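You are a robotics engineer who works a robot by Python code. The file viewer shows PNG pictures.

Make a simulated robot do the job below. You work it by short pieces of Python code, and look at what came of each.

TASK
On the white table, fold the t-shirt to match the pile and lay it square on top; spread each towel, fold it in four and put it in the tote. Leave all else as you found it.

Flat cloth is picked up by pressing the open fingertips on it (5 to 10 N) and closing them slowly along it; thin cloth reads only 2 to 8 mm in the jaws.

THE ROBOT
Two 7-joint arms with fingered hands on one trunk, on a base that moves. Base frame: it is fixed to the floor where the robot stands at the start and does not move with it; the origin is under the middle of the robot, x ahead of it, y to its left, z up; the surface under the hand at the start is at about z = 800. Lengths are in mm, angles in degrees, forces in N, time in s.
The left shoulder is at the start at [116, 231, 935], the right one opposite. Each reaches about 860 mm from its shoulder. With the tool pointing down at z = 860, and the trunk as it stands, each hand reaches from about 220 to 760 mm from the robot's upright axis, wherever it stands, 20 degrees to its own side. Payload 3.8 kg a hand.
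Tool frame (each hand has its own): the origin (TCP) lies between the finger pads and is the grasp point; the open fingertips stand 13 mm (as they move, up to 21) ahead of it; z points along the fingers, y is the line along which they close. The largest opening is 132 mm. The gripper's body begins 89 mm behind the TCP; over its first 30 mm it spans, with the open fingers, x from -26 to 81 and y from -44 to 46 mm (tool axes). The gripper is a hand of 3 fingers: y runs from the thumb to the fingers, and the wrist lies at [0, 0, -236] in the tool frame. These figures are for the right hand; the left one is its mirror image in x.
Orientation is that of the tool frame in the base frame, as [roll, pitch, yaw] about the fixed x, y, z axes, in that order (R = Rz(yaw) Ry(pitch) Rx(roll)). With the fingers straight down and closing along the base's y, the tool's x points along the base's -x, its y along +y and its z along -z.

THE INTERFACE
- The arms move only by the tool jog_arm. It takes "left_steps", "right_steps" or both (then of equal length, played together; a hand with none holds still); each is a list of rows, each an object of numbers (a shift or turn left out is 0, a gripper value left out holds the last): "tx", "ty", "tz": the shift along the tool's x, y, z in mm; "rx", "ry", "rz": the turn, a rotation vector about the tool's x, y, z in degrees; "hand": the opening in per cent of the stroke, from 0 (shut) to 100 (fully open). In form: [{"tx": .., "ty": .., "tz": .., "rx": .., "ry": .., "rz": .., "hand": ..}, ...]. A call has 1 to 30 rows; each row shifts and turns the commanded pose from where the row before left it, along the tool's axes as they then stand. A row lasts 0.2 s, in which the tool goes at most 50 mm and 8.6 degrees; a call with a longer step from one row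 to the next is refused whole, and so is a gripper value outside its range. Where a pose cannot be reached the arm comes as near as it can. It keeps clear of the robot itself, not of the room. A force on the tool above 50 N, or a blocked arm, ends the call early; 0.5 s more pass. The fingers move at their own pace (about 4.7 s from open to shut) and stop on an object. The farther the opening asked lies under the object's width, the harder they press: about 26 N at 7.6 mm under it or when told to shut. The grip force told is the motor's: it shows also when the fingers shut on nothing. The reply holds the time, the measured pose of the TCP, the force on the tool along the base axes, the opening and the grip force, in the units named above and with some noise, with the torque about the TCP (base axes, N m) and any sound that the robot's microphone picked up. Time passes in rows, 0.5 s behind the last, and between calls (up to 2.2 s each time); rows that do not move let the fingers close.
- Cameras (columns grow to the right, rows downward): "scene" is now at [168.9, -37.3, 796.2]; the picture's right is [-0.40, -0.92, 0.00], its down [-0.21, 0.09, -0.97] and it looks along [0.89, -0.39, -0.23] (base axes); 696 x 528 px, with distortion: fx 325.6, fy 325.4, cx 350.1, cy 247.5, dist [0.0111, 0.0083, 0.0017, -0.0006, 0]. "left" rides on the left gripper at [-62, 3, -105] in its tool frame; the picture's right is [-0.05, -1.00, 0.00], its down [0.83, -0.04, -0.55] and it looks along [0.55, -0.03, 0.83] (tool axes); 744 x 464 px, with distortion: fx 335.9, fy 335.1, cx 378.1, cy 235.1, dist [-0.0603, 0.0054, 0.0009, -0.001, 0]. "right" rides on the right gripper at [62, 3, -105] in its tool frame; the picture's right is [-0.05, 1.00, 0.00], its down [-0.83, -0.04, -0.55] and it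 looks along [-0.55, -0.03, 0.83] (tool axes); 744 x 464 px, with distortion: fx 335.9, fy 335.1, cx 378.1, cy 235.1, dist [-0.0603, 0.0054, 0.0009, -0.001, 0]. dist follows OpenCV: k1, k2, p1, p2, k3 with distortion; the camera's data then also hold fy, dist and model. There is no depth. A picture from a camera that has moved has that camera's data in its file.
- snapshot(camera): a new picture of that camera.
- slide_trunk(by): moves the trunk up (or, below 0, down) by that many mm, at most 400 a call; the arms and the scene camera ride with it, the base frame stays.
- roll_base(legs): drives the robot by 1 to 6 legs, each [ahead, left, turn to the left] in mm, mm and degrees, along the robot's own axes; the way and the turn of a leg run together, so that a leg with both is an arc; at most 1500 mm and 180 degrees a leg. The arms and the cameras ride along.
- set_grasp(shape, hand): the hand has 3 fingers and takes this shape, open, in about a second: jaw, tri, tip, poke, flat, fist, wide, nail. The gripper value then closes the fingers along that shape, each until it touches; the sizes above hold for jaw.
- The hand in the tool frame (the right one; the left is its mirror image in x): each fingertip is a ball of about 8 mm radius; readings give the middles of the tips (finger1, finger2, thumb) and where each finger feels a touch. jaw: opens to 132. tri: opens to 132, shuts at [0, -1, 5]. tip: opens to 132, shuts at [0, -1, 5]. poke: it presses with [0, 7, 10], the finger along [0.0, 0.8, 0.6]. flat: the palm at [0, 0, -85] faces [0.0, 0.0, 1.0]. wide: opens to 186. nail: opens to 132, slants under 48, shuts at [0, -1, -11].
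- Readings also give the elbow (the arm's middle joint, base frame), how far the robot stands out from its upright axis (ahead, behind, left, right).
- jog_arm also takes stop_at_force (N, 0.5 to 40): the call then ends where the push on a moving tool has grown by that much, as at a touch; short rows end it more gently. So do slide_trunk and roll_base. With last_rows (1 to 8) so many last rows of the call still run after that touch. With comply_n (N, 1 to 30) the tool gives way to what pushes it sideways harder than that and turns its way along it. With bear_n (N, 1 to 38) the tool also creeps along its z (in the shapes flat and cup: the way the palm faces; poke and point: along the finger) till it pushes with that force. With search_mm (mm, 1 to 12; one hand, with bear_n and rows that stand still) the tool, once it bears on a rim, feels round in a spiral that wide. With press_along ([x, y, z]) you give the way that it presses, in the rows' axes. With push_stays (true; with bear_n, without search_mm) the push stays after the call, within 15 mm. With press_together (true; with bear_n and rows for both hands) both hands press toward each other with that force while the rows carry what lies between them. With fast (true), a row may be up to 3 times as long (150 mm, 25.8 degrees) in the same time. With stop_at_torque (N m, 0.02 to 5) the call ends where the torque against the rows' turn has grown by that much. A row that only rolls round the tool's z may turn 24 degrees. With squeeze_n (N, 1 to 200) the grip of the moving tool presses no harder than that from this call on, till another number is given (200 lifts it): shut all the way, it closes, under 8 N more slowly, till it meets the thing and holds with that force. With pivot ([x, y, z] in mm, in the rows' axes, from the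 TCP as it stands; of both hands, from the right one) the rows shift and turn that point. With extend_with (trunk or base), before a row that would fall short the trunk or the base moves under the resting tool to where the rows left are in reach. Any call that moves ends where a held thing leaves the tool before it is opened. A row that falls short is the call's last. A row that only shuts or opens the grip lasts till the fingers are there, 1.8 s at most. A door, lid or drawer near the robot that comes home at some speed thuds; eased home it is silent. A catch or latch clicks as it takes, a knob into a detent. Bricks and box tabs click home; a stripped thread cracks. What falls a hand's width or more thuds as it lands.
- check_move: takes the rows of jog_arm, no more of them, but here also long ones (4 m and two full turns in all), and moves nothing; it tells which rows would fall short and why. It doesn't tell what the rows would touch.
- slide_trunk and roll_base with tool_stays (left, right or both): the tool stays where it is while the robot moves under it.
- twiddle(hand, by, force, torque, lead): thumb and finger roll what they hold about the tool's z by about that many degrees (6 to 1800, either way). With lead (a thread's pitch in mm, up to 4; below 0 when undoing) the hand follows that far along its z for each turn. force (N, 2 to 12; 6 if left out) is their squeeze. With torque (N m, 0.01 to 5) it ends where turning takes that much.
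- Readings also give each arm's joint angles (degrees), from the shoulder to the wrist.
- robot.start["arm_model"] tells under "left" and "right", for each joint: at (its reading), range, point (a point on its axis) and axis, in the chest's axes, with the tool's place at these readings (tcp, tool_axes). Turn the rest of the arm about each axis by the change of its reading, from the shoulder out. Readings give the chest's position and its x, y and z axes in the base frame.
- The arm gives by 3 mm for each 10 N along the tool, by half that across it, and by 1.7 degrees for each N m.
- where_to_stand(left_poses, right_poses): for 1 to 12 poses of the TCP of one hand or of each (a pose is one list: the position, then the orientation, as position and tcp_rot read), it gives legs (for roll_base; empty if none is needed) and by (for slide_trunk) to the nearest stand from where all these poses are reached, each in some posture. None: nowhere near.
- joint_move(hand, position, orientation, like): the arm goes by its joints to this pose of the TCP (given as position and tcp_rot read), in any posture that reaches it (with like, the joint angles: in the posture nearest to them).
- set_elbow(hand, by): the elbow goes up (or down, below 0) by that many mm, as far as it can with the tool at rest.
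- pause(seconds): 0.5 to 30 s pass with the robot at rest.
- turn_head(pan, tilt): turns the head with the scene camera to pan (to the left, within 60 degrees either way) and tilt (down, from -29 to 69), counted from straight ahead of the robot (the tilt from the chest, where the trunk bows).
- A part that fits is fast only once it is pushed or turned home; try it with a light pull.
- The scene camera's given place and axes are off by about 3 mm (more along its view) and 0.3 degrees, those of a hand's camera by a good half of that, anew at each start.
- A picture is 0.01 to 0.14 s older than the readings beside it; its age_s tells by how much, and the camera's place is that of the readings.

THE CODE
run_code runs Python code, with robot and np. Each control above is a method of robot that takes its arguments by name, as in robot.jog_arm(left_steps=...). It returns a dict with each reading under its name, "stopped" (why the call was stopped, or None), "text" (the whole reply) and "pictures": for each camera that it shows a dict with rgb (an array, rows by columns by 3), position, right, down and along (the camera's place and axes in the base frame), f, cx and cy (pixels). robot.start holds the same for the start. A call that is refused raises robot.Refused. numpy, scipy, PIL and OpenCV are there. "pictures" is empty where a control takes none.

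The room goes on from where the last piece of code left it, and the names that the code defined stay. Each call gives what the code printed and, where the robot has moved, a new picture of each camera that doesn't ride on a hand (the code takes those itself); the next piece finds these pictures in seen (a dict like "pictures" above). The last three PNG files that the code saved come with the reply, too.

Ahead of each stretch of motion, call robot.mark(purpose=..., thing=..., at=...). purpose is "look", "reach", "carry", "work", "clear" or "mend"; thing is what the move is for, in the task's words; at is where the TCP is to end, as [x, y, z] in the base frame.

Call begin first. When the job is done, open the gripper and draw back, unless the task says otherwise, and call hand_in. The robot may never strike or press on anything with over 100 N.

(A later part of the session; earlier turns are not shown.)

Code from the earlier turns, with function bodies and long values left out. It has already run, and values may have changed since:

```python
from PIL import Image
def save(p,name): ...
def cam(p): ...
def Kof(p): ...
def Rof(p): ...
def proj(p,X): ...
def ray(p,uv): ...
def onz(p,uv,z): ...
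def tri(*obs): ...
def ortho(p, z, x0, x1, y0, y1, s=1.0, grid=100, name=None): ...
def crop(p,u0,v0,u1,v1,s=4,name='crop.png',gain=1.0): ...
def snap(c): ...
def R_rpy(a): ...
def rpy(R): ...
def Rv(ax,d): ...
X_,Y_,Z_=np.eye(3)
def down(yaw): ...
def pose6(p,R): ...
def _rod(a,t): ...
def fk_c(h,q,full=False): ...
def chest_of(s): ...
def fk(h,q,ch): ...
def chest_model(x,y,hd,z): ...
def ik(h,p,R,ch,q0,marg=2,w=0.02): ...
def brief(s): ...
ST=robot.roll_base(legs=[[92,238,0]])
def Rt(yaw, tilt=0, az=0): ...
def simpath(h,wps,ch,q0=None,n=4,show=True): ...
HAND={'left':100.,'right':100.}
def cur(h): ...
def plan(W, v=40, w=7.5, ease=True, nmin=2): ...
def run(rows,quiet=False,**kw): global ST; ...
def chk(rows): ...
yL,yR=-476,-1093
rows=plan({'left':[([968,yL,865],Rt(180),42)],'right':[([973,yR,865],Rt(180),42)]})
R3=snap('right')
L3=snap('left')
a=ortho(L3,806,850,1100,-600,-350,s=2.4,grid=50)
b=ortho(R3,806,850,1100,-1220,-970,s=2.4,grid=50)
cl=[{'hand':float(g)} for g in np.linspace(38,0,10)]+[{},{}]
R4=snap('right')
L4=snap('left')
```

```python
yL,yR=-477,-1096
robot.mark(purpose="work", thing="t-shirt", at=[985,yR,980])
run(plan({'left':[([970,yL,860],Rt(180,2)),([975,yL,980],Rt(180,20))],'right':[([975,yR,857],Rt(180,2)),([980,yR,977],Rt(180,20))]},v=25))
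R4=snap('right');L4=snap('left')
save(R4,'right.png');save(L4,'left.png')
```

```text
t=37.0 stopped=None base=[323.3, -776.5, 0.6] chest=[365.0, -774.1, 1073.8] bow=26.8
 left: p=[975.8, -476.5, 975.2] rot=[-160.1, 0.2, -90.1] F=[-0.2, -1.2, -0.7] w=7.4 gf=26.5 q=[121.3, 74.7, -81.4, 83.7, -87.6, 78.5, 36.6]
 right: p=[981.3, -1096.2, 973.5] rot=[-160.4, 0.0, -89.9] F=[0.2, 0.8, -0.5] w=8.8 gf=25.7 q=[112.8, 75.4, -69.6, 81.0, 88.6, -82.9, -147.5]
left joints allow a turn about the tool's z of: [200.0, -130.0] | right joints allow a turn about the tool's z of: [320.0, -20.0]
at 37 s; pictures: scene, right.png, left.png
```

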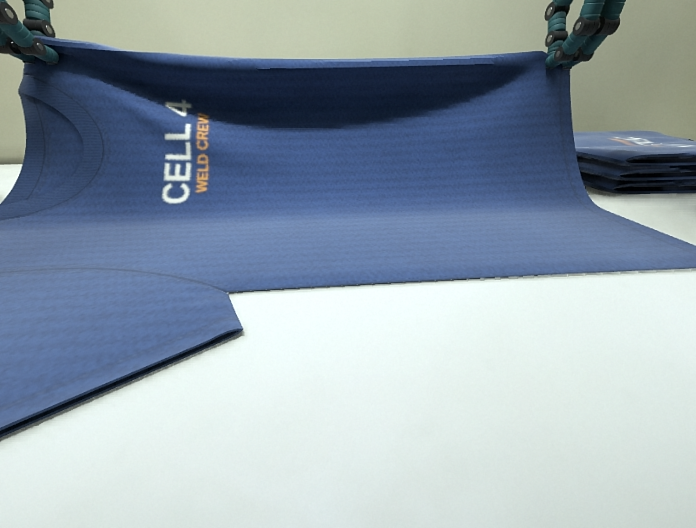

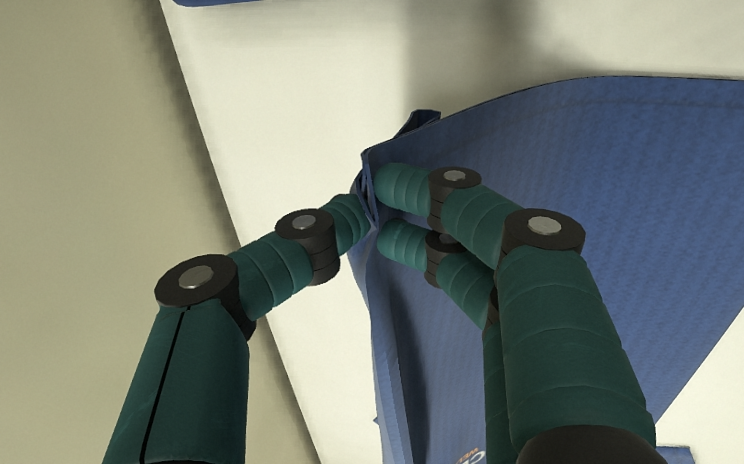

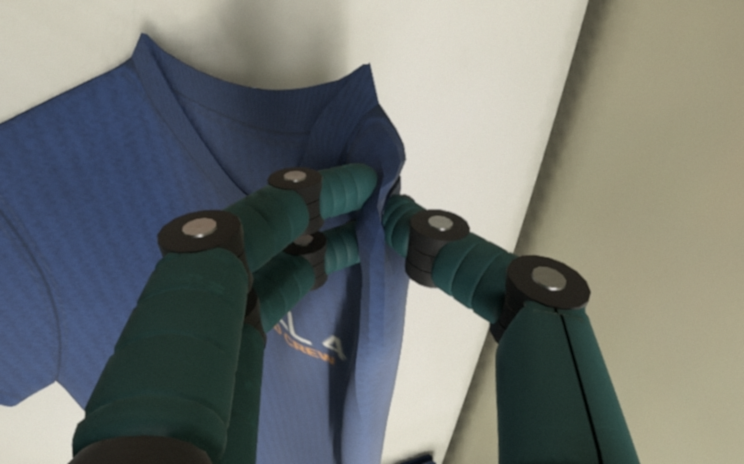

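```python
robot.mark(purpose="work", thing="t-shirt", at=[1075,yR,1315])
def both(pts,dx=5,dz=-2,yawL=180,yawR=180):
    return {'left':[([x,yL,z],Rt(yawL,t)) for x,z,t in pts],'right':[([x+dx,yR,z+dz],Rt(yawR,t)) for x,z,t in pts]}
rows=plan(both([(1025,1180,45),(1070,1317,60)]),v=30)
chk(rows);run(rows)
R4=snap('right');L4=snap('left')
save(R4,'right.png');save(L4,'left.png')
```

```text
13 rows: every row is in reach
left fingertips at the last pose, as now bent (base frame): [[1068.0, -465.0, 1310.0], [1068.0, -489.0, 1310.0], [1073.0, -477.0, 1324.0]]
right fingertips at the last pose, as now bent (base frame): [[1072.0, -1108.0, 1305.0], [1072.0, -1084.0, 1306.0], [1079.0, -1096.0, 1321.0]]
t=40.4 stopped=None base=[323.3, -776.4, 0.6] chest=[365.1, -774.1, 1073.7] bow=26.8
 left: p=[1068.7, -477.1, 1317.7] rot=[-119.7, -0.2, -90.2] F=[-0.5, -1.2, -1.7] w=7.4 gf=26.2 q=[143.9, 65.3, -73.4, 56.7, -102.3, 70.4, 24.3]
 right: p=[1073.0, -1096.5, 1315.5] rot=[-119.8, -0.1, -90.0] F=[1.0, 0.7, -1.0] w=8.2 gf=26.0 q=[138.4, 65.6, -62.1, 54.4, 71.8, -73.7, -160.5]
left joints allow a turn about the tool's z of: [190.0, -150.0] | right joints allow a turn about the tool's z of: [340.0, -10.0]
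at 41 s; pictures: scene, right.png, left.png
```

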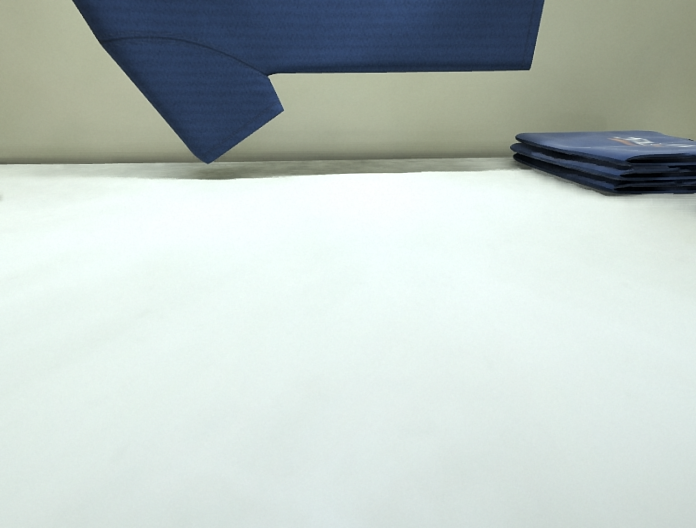

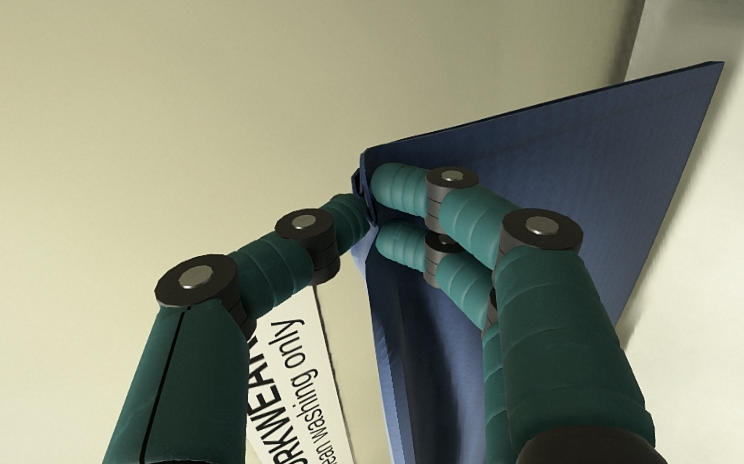

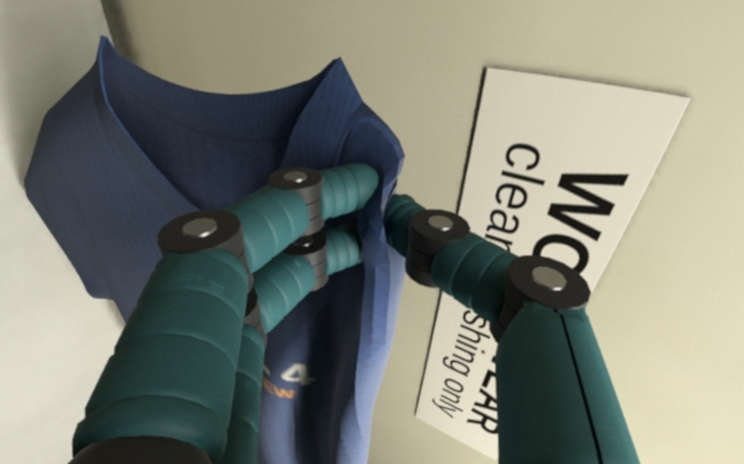

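```python
robot.mark(purpose="work", thing="t-shirt", at=[600,yR,830])
rows=plan(both([(1035,1285,58),(950,1215,55),(850,1120,50)]),v=28)
run(rows)
R4=snap('right');L4=snap('left')
save(R4,'right.png');save(L4,'left.png')
```

```text
t=45.4 stopped=None base=[323.3, -776.5, 0.6] chest=[365.1, -774.1, 1073.6] bow=26.8
 left: p=[849.7, -477.3, 1121.0] rot=[-130.0, 0.1, -89.6] F=[-0.5, -1.1, -1.2] w=7.4 gf=25.8 q=[133.0, 103.2, -72.6, 128.3, -99.7, 75.8, 59.4]
 right: p=[855.2, -1095.4, 1117.8] rot=[-129.9, 0.1, -90.1] F=[0.9, 0.9, -0.6] w=8.2 gf=26.3 q=[119.3, 107.0, -60.4, 126.5, 81.6, -73.0, -125.7]
left joints allow a turn about the tool's z of: [230.0, -110.0] | right joints allow a turn about the tool's z of: [290.0, -40.0]
at 47 s; pictures: scene, right.png, left.png
```

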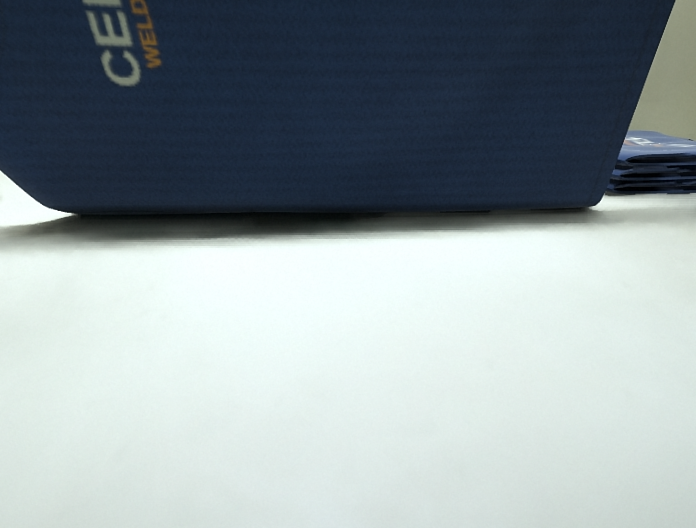

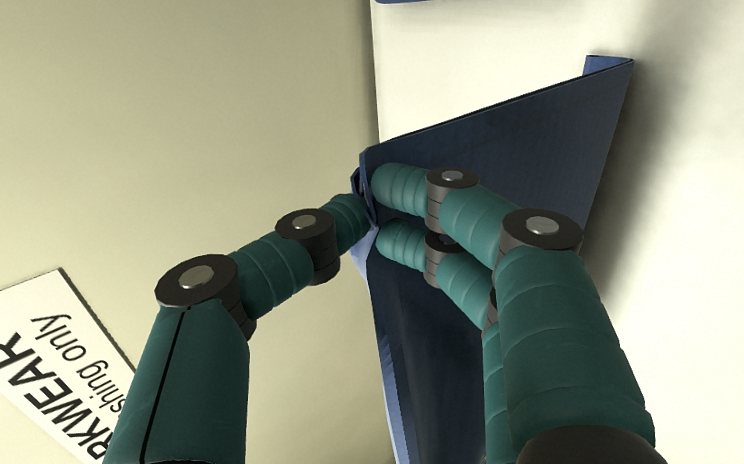

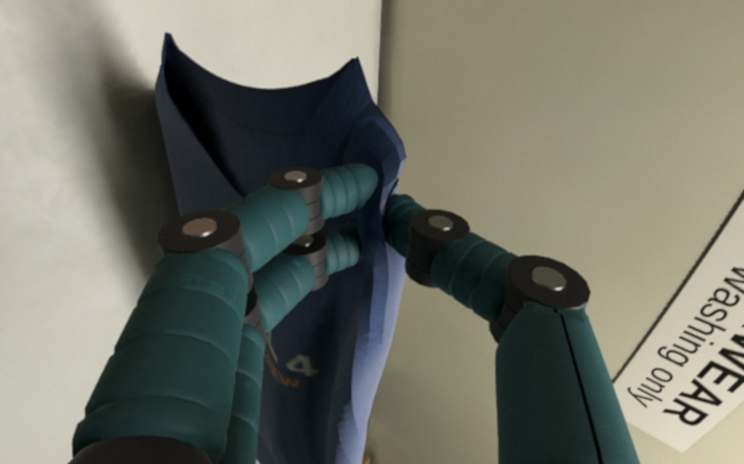

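```python
ch=chest_model(150,-776,0.6,1073.8)
for h,y in(('left',yL),('right',yR)):
    simpath(h,[([850,y,1120],Rt(180,50)),([720,y,980],Rt(180,50)),([595,y,828],Rt(180,50)),([540,y,880],Rt(180,45))],ch)
ST=robot.roll_base(legs=[[-175,0,0]],tool_stays='both');brief(ST)
rows=plan(both([(720,990,50),(635,890,50),(595,832,50)]),v=25)
c=chk(rows)
if 'every row' in c['text']: run(rows)
R4=snap('right');L4=snap('left')
save(R4,'right.png');save(L4,'left.png')
```

```text
left [ 850. -477. 1120.] [ 128.    80.5  -77.3   91.4 -104.5   65.6   44.5] 0.0 0.0
  left [ 720. -477.  980.] [ 114.9   99.2  -82.2  130.6 -124.5   59.2   72.5] 0.0 0.0
  left [ 595. -477.  828.] [  15.8   71.     0.1  142.  -147.9   66.4   55.5] 25.2 4.9
  left [ 540. -477.  880.] [ -64.   104.7   80.4  142.  -122.7   49.7   70.3] 37.2 10.5
  right [  850. -1096.  1120.] [ 119.4   83.4  -66.2   91.4   74.2  -68.6 -139.4] 0.0 0.0
  right [  720. -1096.   980.] [ 103.9  104.2  -71.8  130.3   57.5  -56.7 -111.6] 0.0 0.0
  right [  595. -1096.   828.] [-64.  112.5  58.1 142.    9.  -52.1 -75. ] 6.9 1.0
  right [  540. -1096.   880.] [ -64.    96.9   77.2  142.    57.6  -44.  -115.8] 34.5 9.9
t=53.6 stopped=None base=[150.6, -772.0, 0.1] chest=[190.2, -774.4, 1073.4] bow=26.9
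 left: p=[849.7, -476.2, 1121.4] rot=[-130.1, 0.0, -89.7] F=[-0.7, -1.3, -0.9] w=7.4 gf=25.8 q=[130.3, 80.9, -80.3, 91.2, -103.8, 65.1, 45.1]
 right: p=[855.2, -1094.6, 1117.7] rot=[-129.8, 0.1, -90.1] F=[0.9, 0.9, -0.3] w=8.2 gf=25.9 q=[120.5, 82.1, -68.2, 89.7, 74.2, -67.2, -139.6]

17 rows: left hand would fall short: row 14, 15, 16, 17 (row 14: joint 4 at its end (1 is at the shoulder); short by 22.0 mm and 0.0 degrees; the last pose is in reach with the trunk moved by 50.0 mm; with extend_with the robot looks for a place from which the rows are in reach)
left fingertips at the last pose, as now bent (base frame): [[592.0, -466.0, 824.0], [593.0, -490.0, 824.0], [601.0, -478.0, 836.0]]
right fingertips at the last pose, as now bent (base frame): [[597.0, -1108.0, 822.0], [597.0, -1084.0, 822.0], [607.0, -1096.0, 835.0]]
at 55 s; pictures: scene, right.png, left.png
```

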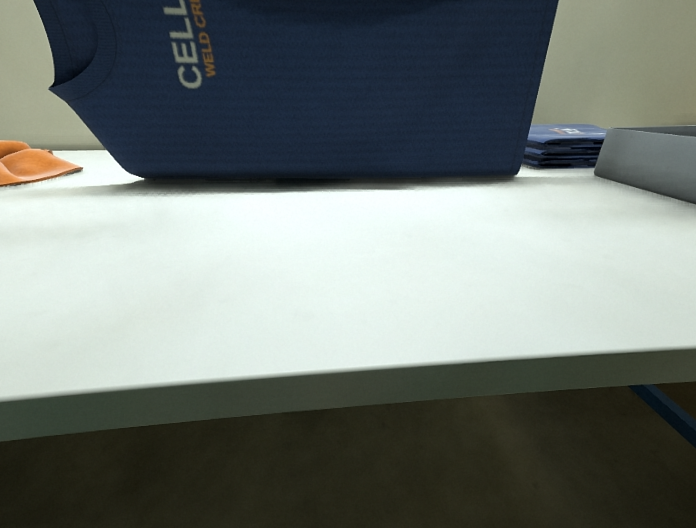

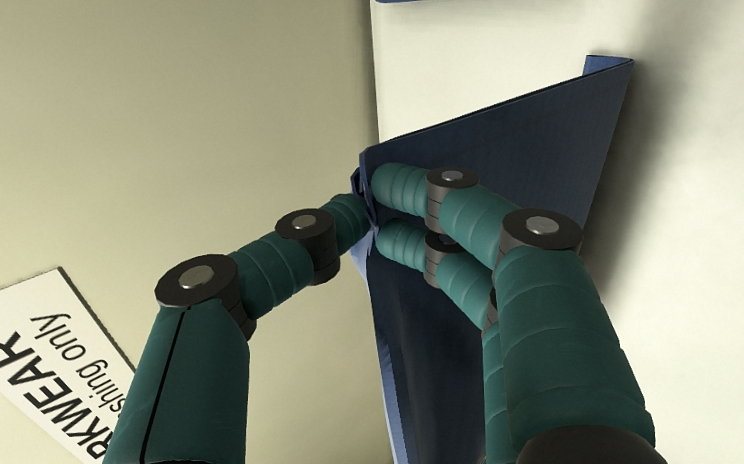

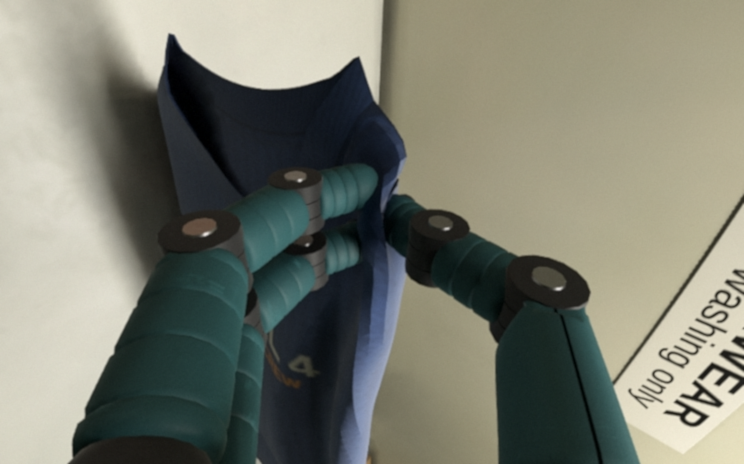

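```python
rows=plan(both([(720,990,45),(635,890,38),(595,826,33)]),v=25)
c=chk(rows)
if 'every row' in c['text']: run(rows)
R4=snap('right');L4=snap('left')
save(R4,'right.png');save(L4,'left.png')
```

```text
17 rows: every row is in reach
left fingertips at the last pose, as now bent (base frame): [[590.0, -466.0, 818.0], [591.0, -490.0, 819.0], [602.0, -478.0, 827.0]]
right fingertips at the last pose, as now bent (base frame): [[595.0, -1108.0, 817.0], [595.0, -1084.0, 817.0], [608.0, -1096.0, 827.0]]
t=59.2 stopped=None base=[150.5, -772.0, 0.1] chest=[190.2, -774.3, 1074.2] bow=26.8
 left: p=[595.0, -477.7, 825.9] rot=[-146.9, 0.0, -90.2] F=[-0.5, -0.5, -0.4] w=7.2 gf=26.0 q=[141.2, 98.1, -137.9, 143.9, -140.2, 53.1, 91.4]
 right: p=[600.3, -1095.9, 824.5] rot=[-146.7, 0.2, -90.2] F=[0.7, 0.3, 0.0] w=8.0 gf=25.7 q=[87.4, 106.3, -79.4, 142.8, 47.1, -54.1, -100.7]
left joints allow a turn about the tool's z of: [260.0, -80.0] | right joints allow a turn about the tool's z of: [270.0, -70.0]
at 60 s; pictures: scene, right.png, left.png
```

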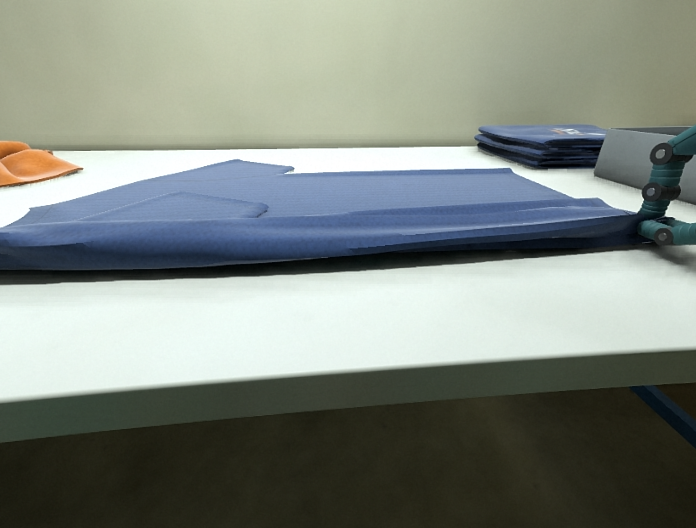

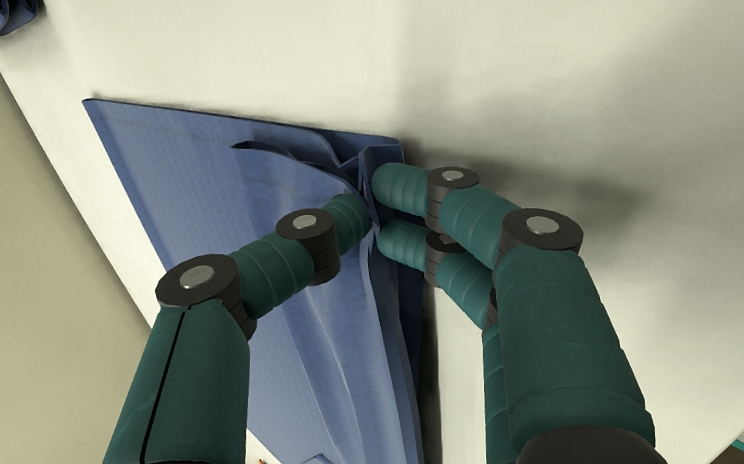

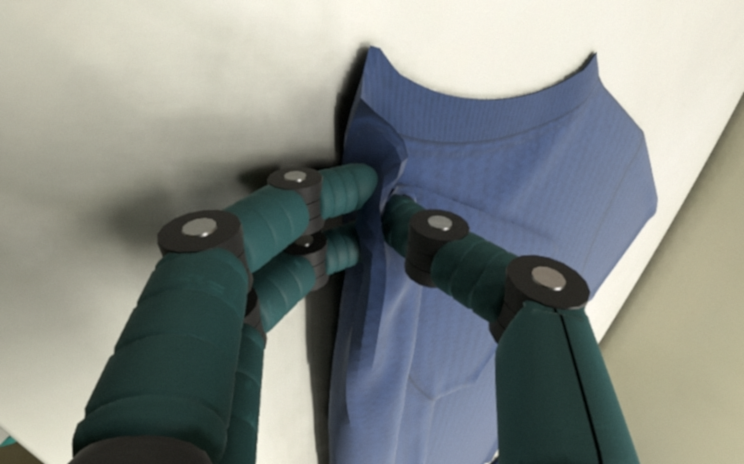

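```python
S4=seen['scene']
print('hem far',onz(R4,[(82,100)],801),tri((R4,(82,100)),(S4,(511,168))))
print('flap hem corner',onz(R4,[(231,146)],806))
print('hem near fold',onz(R4,[(401,139)],803))
print('collar tips',onz(L4,[(372,46),(596,53)],804))
print('far shoulder',onz(L4,[(646,132),(657,210)],804))
print('flap sleeve seam',onz(L4,[(435,399)],808))
a=ortho(L4,804,500,1100,-800,-350,s=1.4,grid=50);b=ortho(R4,802,500,1100,-1220,-770,s=1.4,grid=50)
Image.fromarray(np.hstack([a,b])).save('o1.png')
crop(R4,200,110,460,260,4,'crop.png',1.4);
```

```text
hem far [[  937.4 -1114.6   801. ]] (array([  899. , -1118.6,   814.3]), [3.868667710996858, 1.573908267055709])
flap hem corner [[  708.4 -1101.4   806. ]]
hem near fold [[  601.3 -1117.8   803. ]]
collar tips [[ 603.3 -423.8  804. ]
 [ 754.9 -423.9  804. ]]
far shoulder [[ 892.1 -484.2  804. ]
 [1074.3 -611.3  804. ]]
flap sleeve seam [[ 681.2 -702.3  808. ]]
at 60 s; pictures: o1.png, crop.png
```

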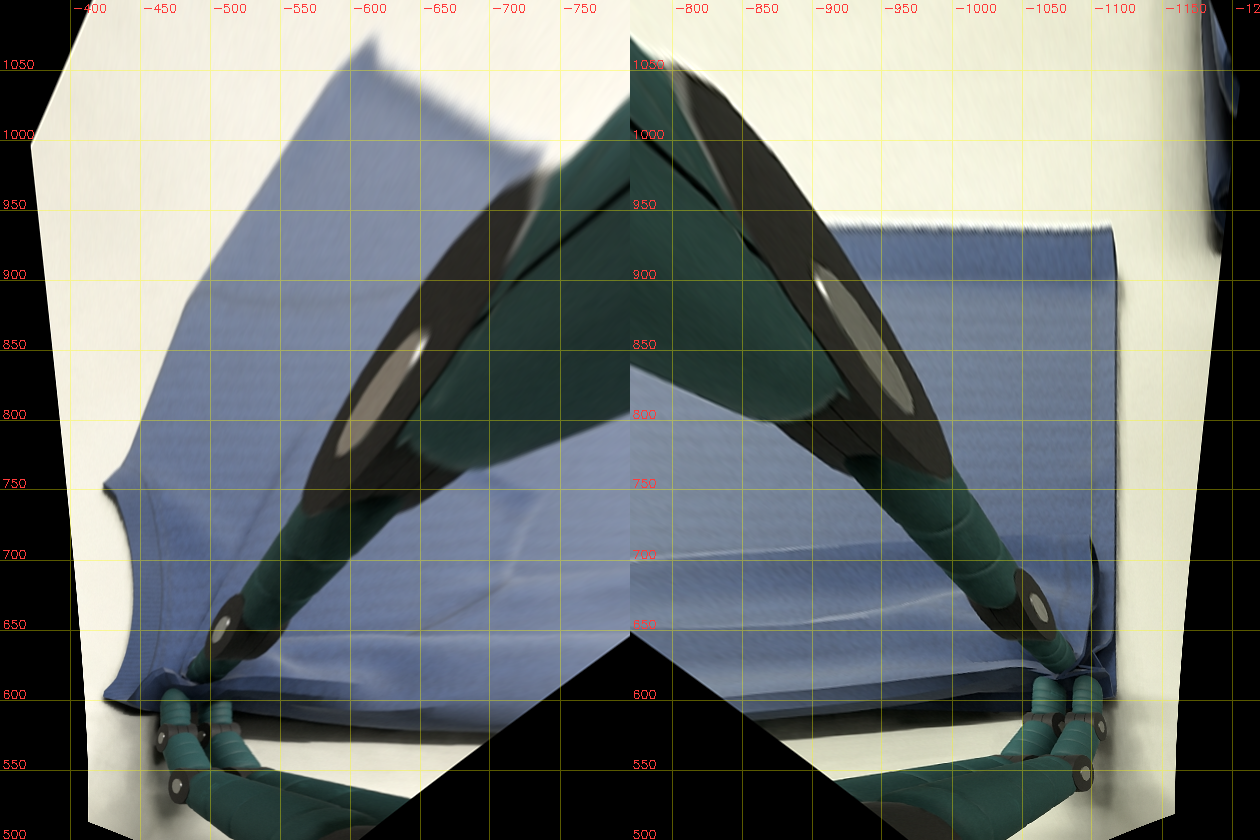

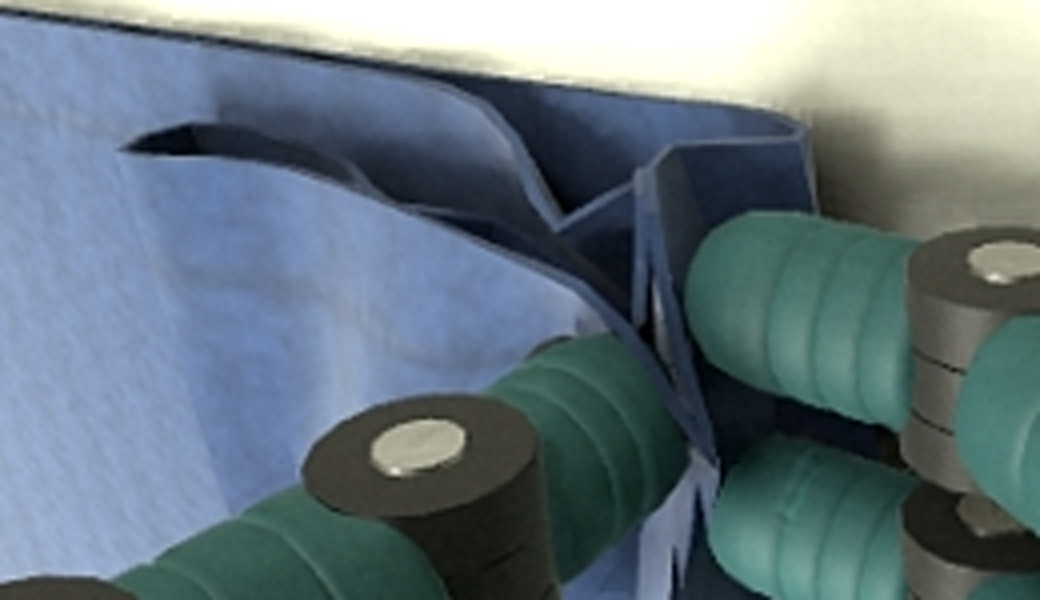

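```python
rows=plan(both([(572,819,24)]),v=10)
c=chk(rows)
if 'every row' in c['text']: run(rows)
R4=snap('right');L4=snap('left')
a=ortho(L4,804,500,1100,-800,-350,s=1.4,grid=50);b=ortho(R4,802,500,1100,-1220,-770,s=1.4,grid=50)
Image.fromarray(np.hstack([a,b])).save('o1.png')
save(R4,'right.png');save(L4,'left.png')
```

```text
4 rows: every row is in reach
left fingertips at the last pose, as now bent (base frame): [[566.0, -466.0, 812.0], [567.0, -489.0, 813.0], [579.0, -477.0, 819.0]]
right fingertips at the last pose, as now bent (base frame): [[571.0, -1108.0, 810.0], [570.0, -1084.0, 809.0], [585.0, -1096.0, 818.0]]
t=61.7 stopped=None base=[150.5, -771.9, 0.1] chest=[190.5, -774.2, 1072.3] bow=27.0
 left: p=[572.4, -477.3, 818.2] rot=[-155.9, -0.1, -89.7] F=[0.0, -0.9, 0.3] w=6.9 gf=26.0 q=[141.3, 99.1, -134.1, 142.6, -124.1, 54.6, 81.1]
 right: p=[577.4, -1096.3, 816.7] rot=[-156.4, -0.3, -90.1] F=[0.8, 0.7, 0.8] w=7.8 gf=25.7 q=[90.1, 106.0, -78.3, 141.1, 62.6, -58.2, -110.0]
left joints allow a turn about the tool's z of: [250.0, -90.0] | right joints allow a turn about the tool's z of: [280.0, -60.0]
at 62 s; pictures: scene, o1.png, right.png, left.png
```

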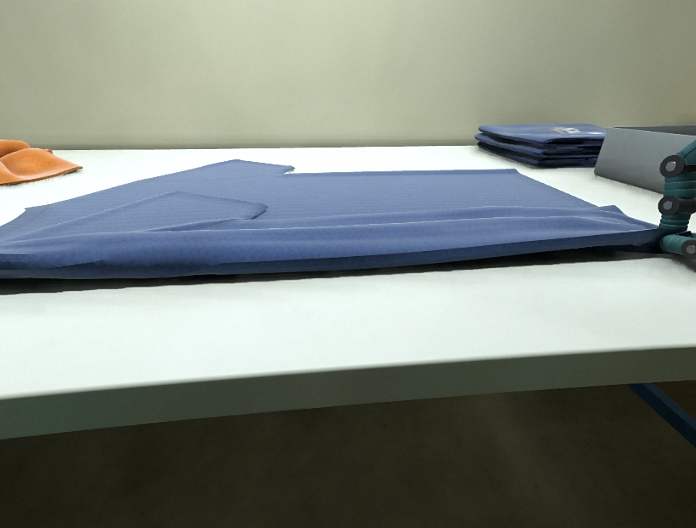

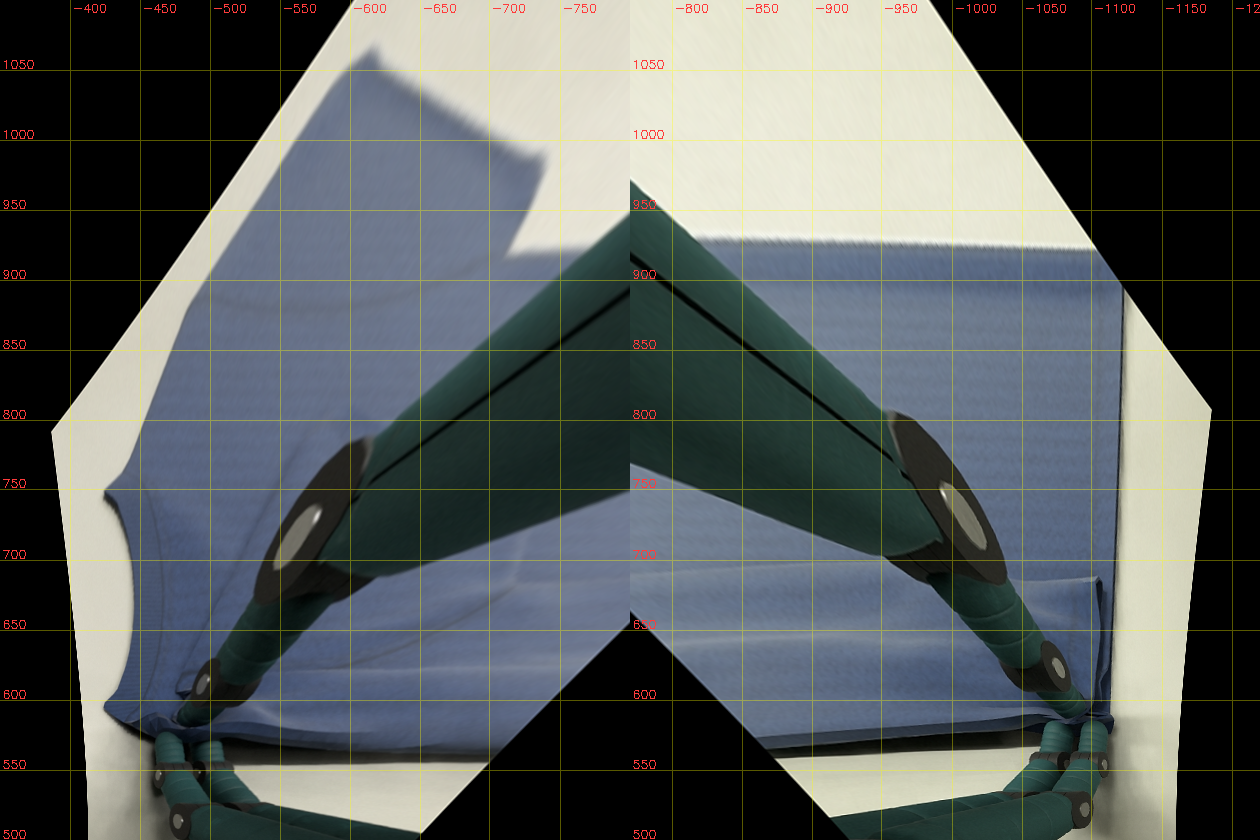

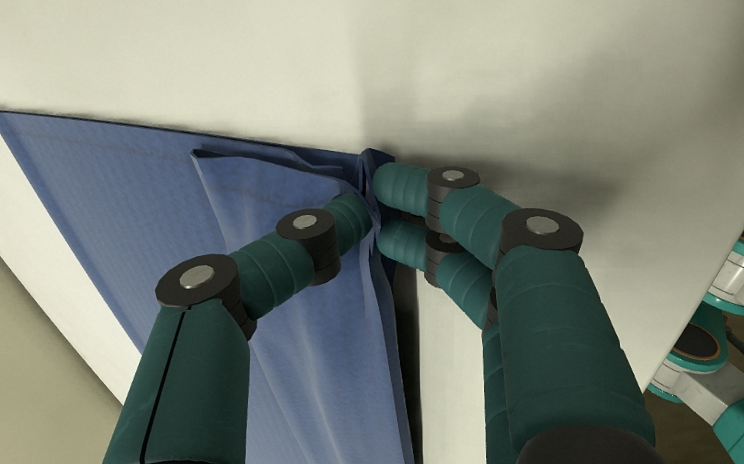

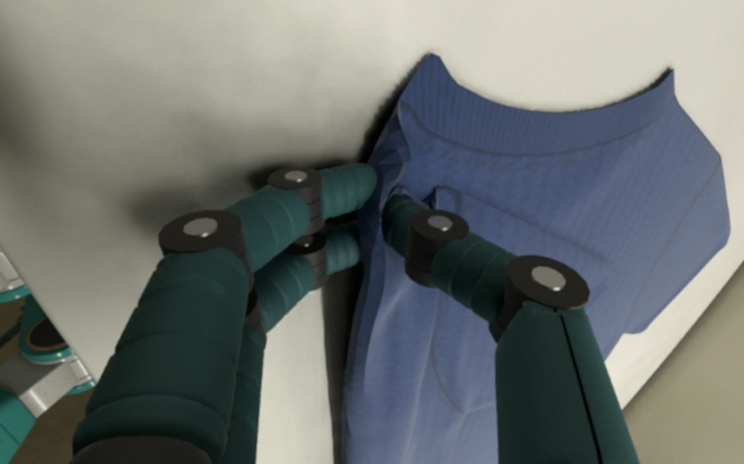

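```python
robot.mark(purpose="clear", thing="t-shirt", at=[700,-1090,1030])
op=[{'hand':22.,'tz':-2},{'tz':-2},{},{}]
run({'left':op,'right':op},quiet=True)
rows=plan(both([(540,832,10),(535,870,5)]),v=15)
c=chk(rows)
if 'every row' in c['text']: run(rows)
R4=snap('right');L4=snap('left')
a=ortho(L4,804,500,1100,-800,-350,s=1.4,grid=50);b=ortho(R4,802,500,1100,-1220,-770,s=1.4,grid=50)
Image.fromarray(np.hstack([a,b])).save('o1.png')
save(R4,'right.png');save(L4,'left.png')
```

```text
6 rows: every row is in reach
left fingertips at the last pose, as now bent (base frame): [[513.0, -465.0, 863.0], [514.0, -489.0, 863.0], [559.0, -477.0, 868.0]]
right fingertips at the last pose, as now bent (base frame): [[519.0, -1109.0, 861.0], [518.0, -1085.0, 861.0], [564.0, -1096.0, 866.0]]
t=64.4 stopped=None base=[150.5, -771.9, 0.1] chest=[190.3, -774.1, 1073.5] bow=26.8
 left: p=[535.2, -477.0, 870.4] rot=[-174.9, 0.2, -90.0] F=[-0.3, -0.2, -0.1] w=29.4 gf=0.0 q=[139.5, 100.8, -115.1, 136.1, -85.9, 71.4, 59.4]
 right: p=[539.4, -1096.2, 868.5] rot=[-174.9, 0.1, -89.8] F=[0.1, 0.3, -0.1] w=30.1 gf=0.1 q=[98.7, 105.7, -71.8, 134.4, 95.6, -75.6, -126.4]
left joints allow a turn about the tool's z of: [230.0, -110.0] | right joints allow a turn about the tool's z of: [290.0, -40.0]
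at 64 s; pictures: scene, o1.png, right.png, left.png
```

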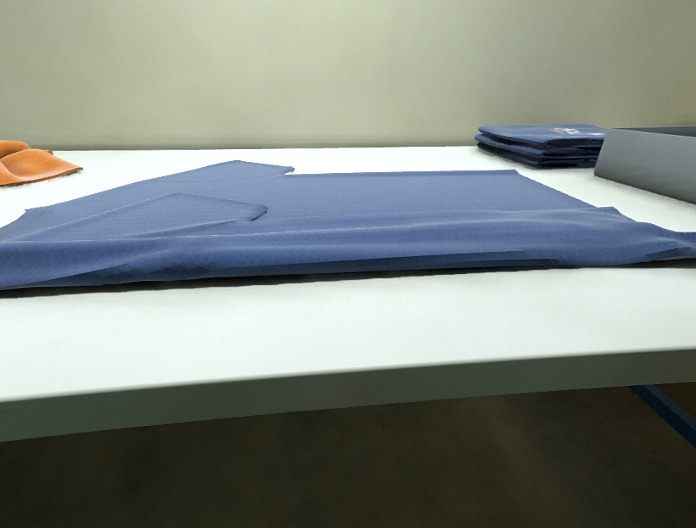

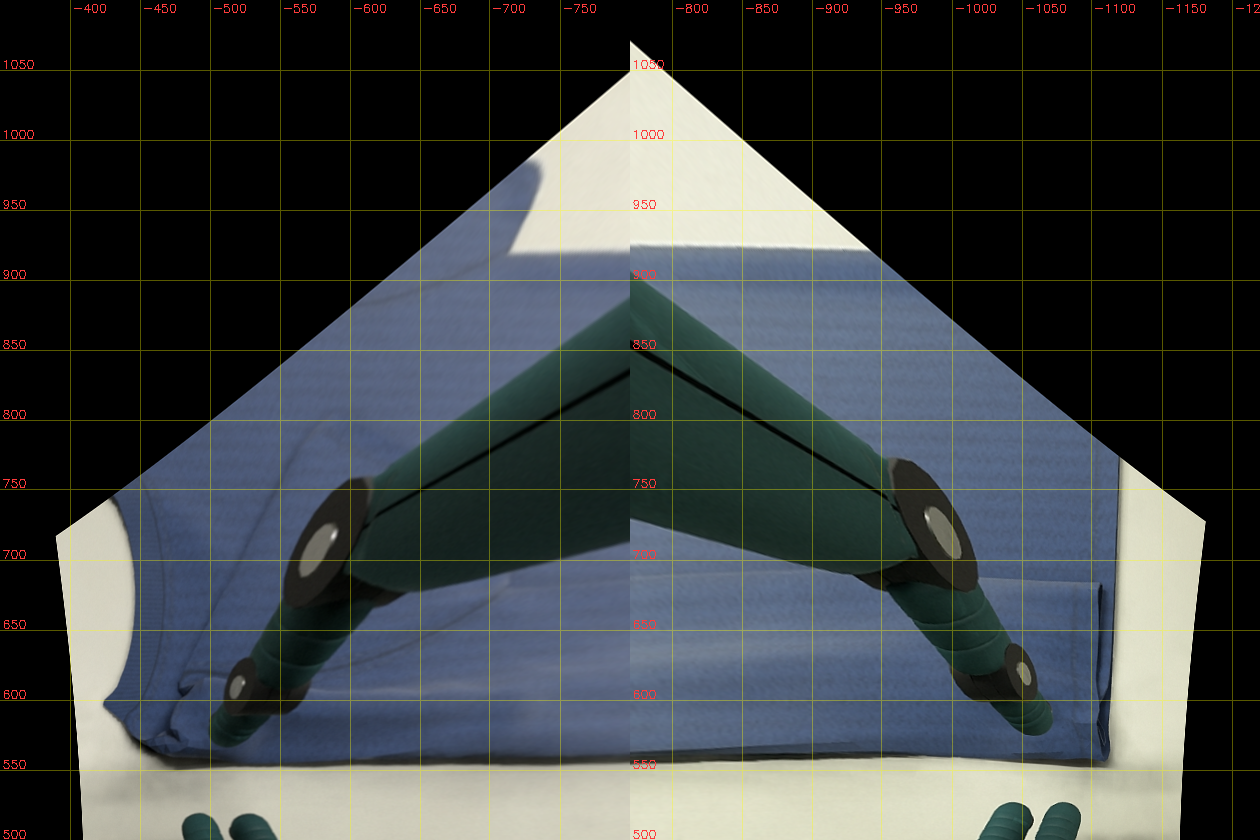

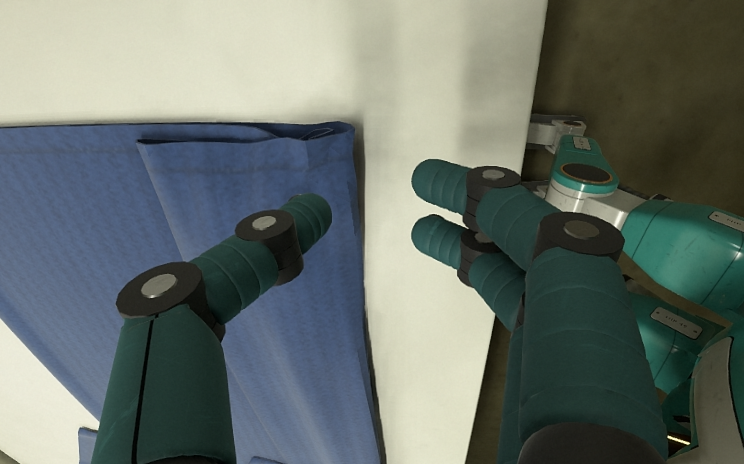

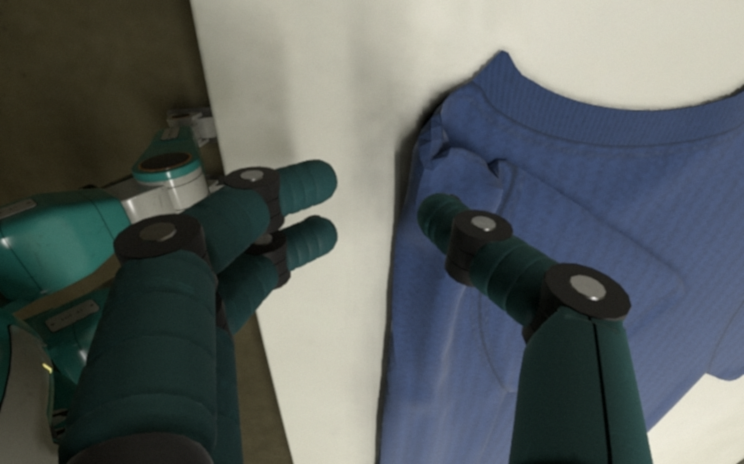

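```python
robot.mark(purpose="reach", thing="t-shirt", at=[884,-1100,820])
rows=plan({'left':[([640,-520,990],Rt(180),26),([800,-575,1010],Rt(180),26)],'right':[([600,-1085,990],Rt(180),26),([700,-1075,1010],Rt(180),26)]})
c=chk(rows)
if 'every row' in c['text']: run(rows,quiet=True)
R4=snap('right');L4=snap('left')
ST=robot.roll_base(legs=[[180,-25,0]]);brief(ST)
R5=snap('right');L5=snap('left')
ortho(L4,804,500,1100,-1200,-350,s=1.4,grid=50,name='o1.png');ortho(R4,803,500,1100,-1200,-350,s=1.4,grid=50,name='o2.png')
a=ortho(L5,803,800,1100,-800,-450,s=1.8,grid=50);b=ortho(R5,802,800,1100,-1200,-850,s=1.8,grid=50)
Image.fromarray(np.hstack([a,b])).save('o3.png')
```

```text
10 rows: every row is in reach
left fingertips at the last pose, as now bent (base frame): [[779.0, -563.0, 1003.0], [778.0, -587.0, 1003.0], [825.0, -575.0, 1004.0]]
right fingertips at the last pose, as now bent (base frame): [[677.0, -1087.0, 1005.0], [677.0, -1063.0, 1005.0], [724.0, -1075.0, 1006.0]]
t=68.8 stopped=None base=[325.7, -797.4, 0.1] chest=[368.2, -798.5, 1072.6] bow=26.9
 left: p=[978.9, -600.0, 1007.3] rot=[179.6, 0.0, -90.1] F=[0.1, -0.3, 0.1] w=34.7 gf=0.1 q=[137.7, 48.0, -105.0, 48.7, -59.5, 93.4, 25.9]
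 right: p=[877.1, -1099.7, 1009.2] rot=[180.0, 0.2, -90.0] F=[-0.1, 0.0, -0.1] w=34.7 gf=0.1 q=[119.8, 77.2, -70.4, 85.8, 103.6, -103.9, -141.7]
at 69 s; pictures: scene, o1.png, o2.png, o3.png
```

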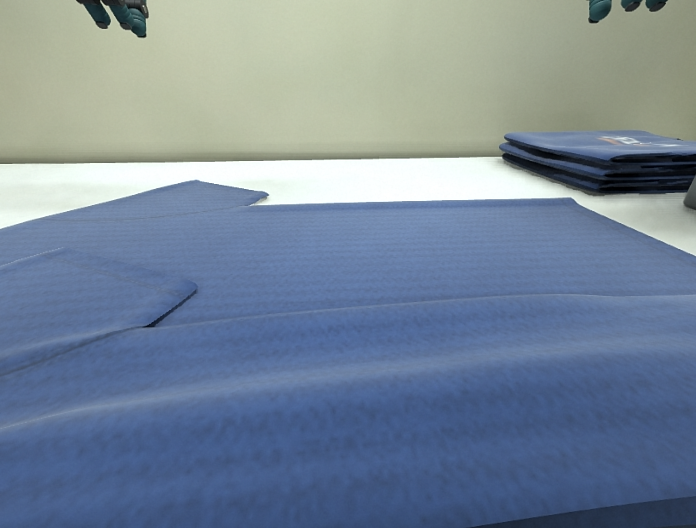

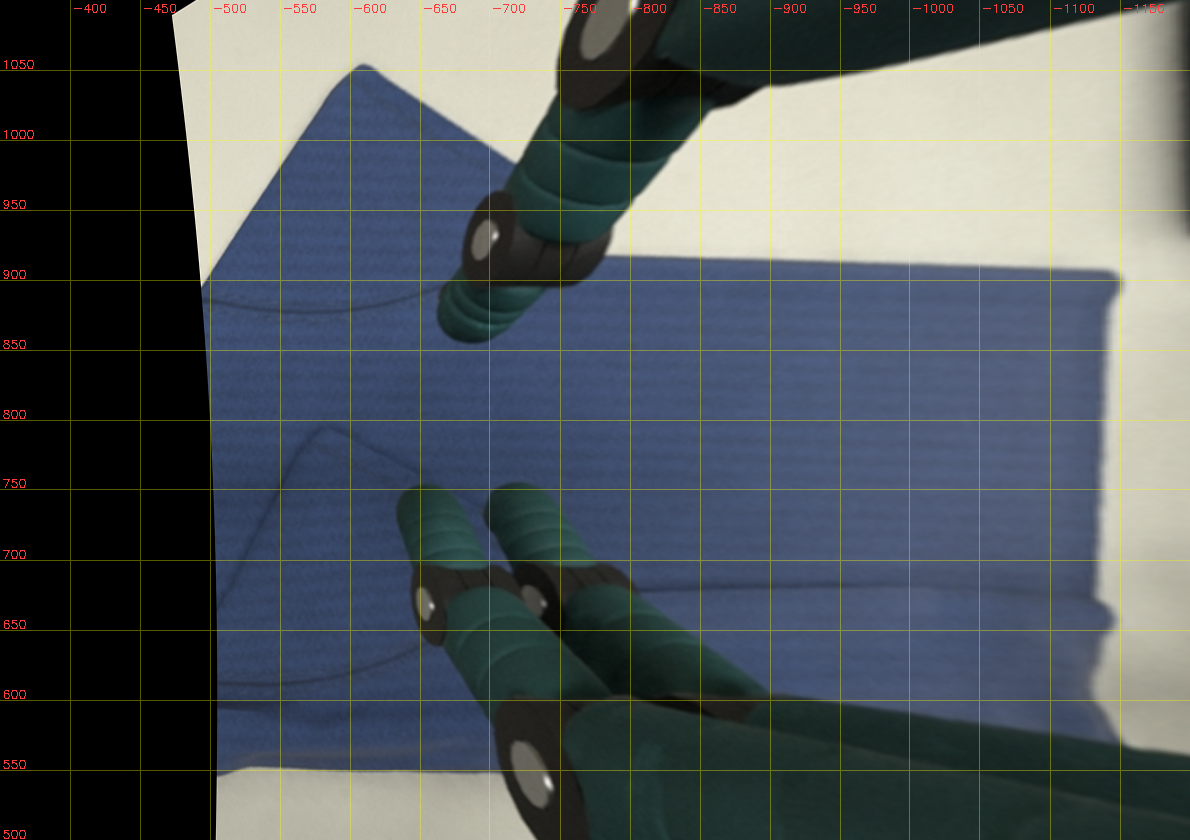

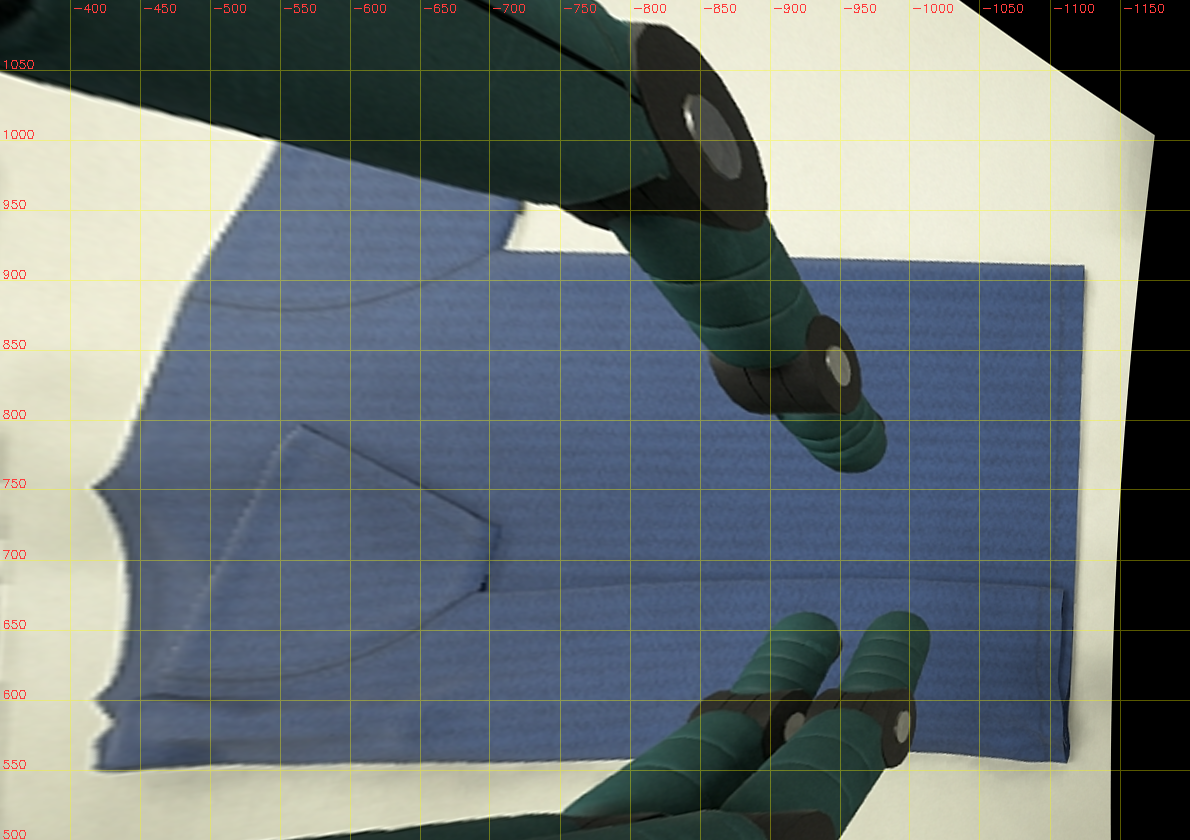

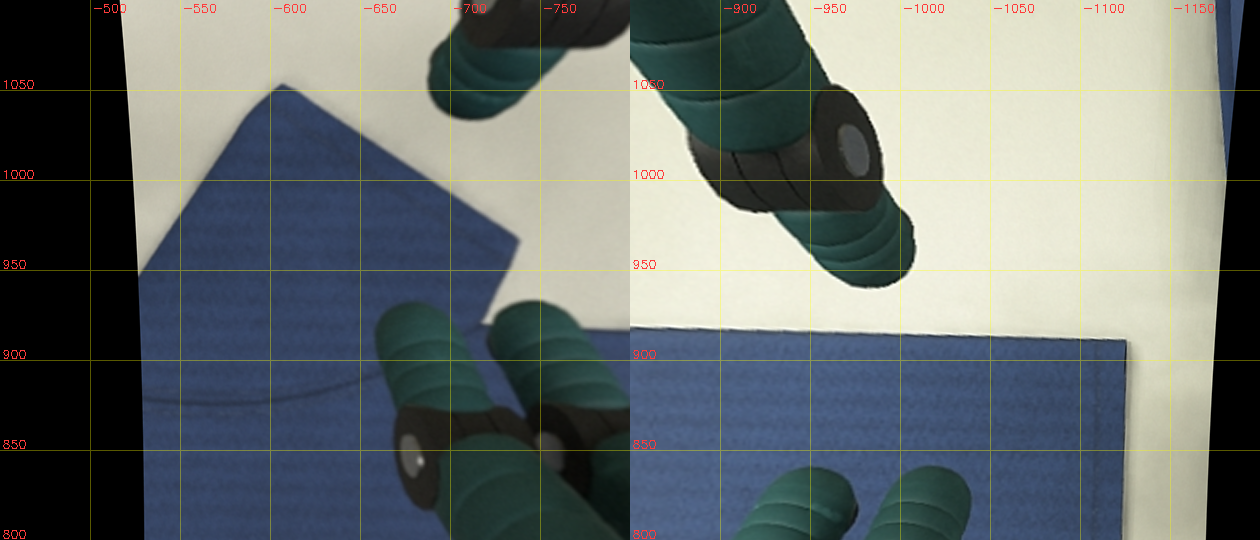

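```python
def lean(R,d=1.0):  # lean onto the thumb
    return R@Rv(X_,-d)
def pinch(hs,F=7,shift=None,w_end=8,step=3.8,settle=5,quiet=False):
    # shift: {hand:+1 fingers stay put, -1 thumb stays put, 0 middle stays}
    shift=shift or {}
    run({h:[{}]*settle for h in hs},bear_n=F,quiet=True)
    for i in range(3):
        if min(np.dot(ST[h+'_ft_force'],-cur(h)[1][:,2]) for h in hs)>F*0.55: break
        run({h:[{}]*3 for h in hs},bear_n=F,quiet=True)
    print('pressed',[(ST[h+'_position'],ST[h+'_ft_force'],ST[h+'_ft_torque']) for h in hs])
    n=int(np.ceil(max(HAND[h] for h in hs)/step));rows={}
    for h in hs:
        gs=np.linspace(HAND[h],0,n+1);w=np.maximum(gs*1.32,w_end)
        rows[h]=[{'hand':float(gs[i+1]),'ty':float(shift.get(h,0)*(w[i]-w[i+1])/2)} for i in range(n)]+[{},{}]
    run(rows,bear_n=F,quiet=quiet)
def pics(z=803,box=None,s=1.4):
    global Lp,Rp
    Lp=snap('left');Rp=snap('right')
    Image.fromarray(np.hstack([Lp['rgb'],Rp['rgb']]).astype(np.uint8)).save('hands.png')
    if box is not None:
        ortho(Lp,z,*box,s=s,grid=50,name='oL.png');ortho(Rp,z,*box,s=s,grid=50,name='oR.png')
rows=plan({'left':[([1014,-605,860],lean(Rt(180))),([1014,-605,822],lean(Rt(180)))],'right':[([877,-1104,860],lean(Rt(180))),([877,-1104,819],lean(Rt(180)))]},v=35)
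c=chk(rows)
if 'every row' in c['text']:
    run(rows,quiet=True)
    robot.mark(purpose="work", thing="t-shirt", at=[864,-1104,812])
    pinch(['left','right'],shift={'left':1,'right':1})
pics()
```

```text
7 rows: every row is in reach
left fingertips at the last pose, as now bent (base frame): [[989.0, -593.0, 818.0], [989.0, -617.0, 818.0], [1040.0, -605.0, 818.0]]
right fingertips at the last pose, as now bent (base frame): [[851.0, -1116.0, 815.0], [851.0, -1092.0, 815.0], [902.0, -1104.0, 815.0]]
pressed [([1014.3, -604.9, 816.5], [0.0, -0.2, 6.6], [0.05, -0.13, 0.0]), ([876.3, -1104.2, 812.6], [-0.6, 0.1, 7.8], [-0.09, 0.15, 0.03])]
t=74.2 stopped=None base=[326.1, -797.5, 0.1] chest=[367.2, -798.2, 1072.7] bow=26.9
 left: p=[1000.7, -605.4, 813.9] rot=[179.3, -0.1, -89.9] F=[1.6, -0.6, 7.6] w=7.8 gf=25.8 q=[119.8, 42.0, -105.4, 47.0, -63.5, 76.0, 25.7]
 right: p=[864.4, -1103.9, 810.8] rot=[179.5, 0.2, -90.1] F=[1.2, 0.1, 7.7] w=13.0 gf=25.8 q=[99.6, 77.6, -76.1, 96.0, 94.1, -80.5, -138.5]
left joints allow a turn about the tool's z of: [200.0, -150.0] | right joints allow a turn about the tool's z of: [310.0, -30.0]
at 74 s; pictures: scene, hands.png
```

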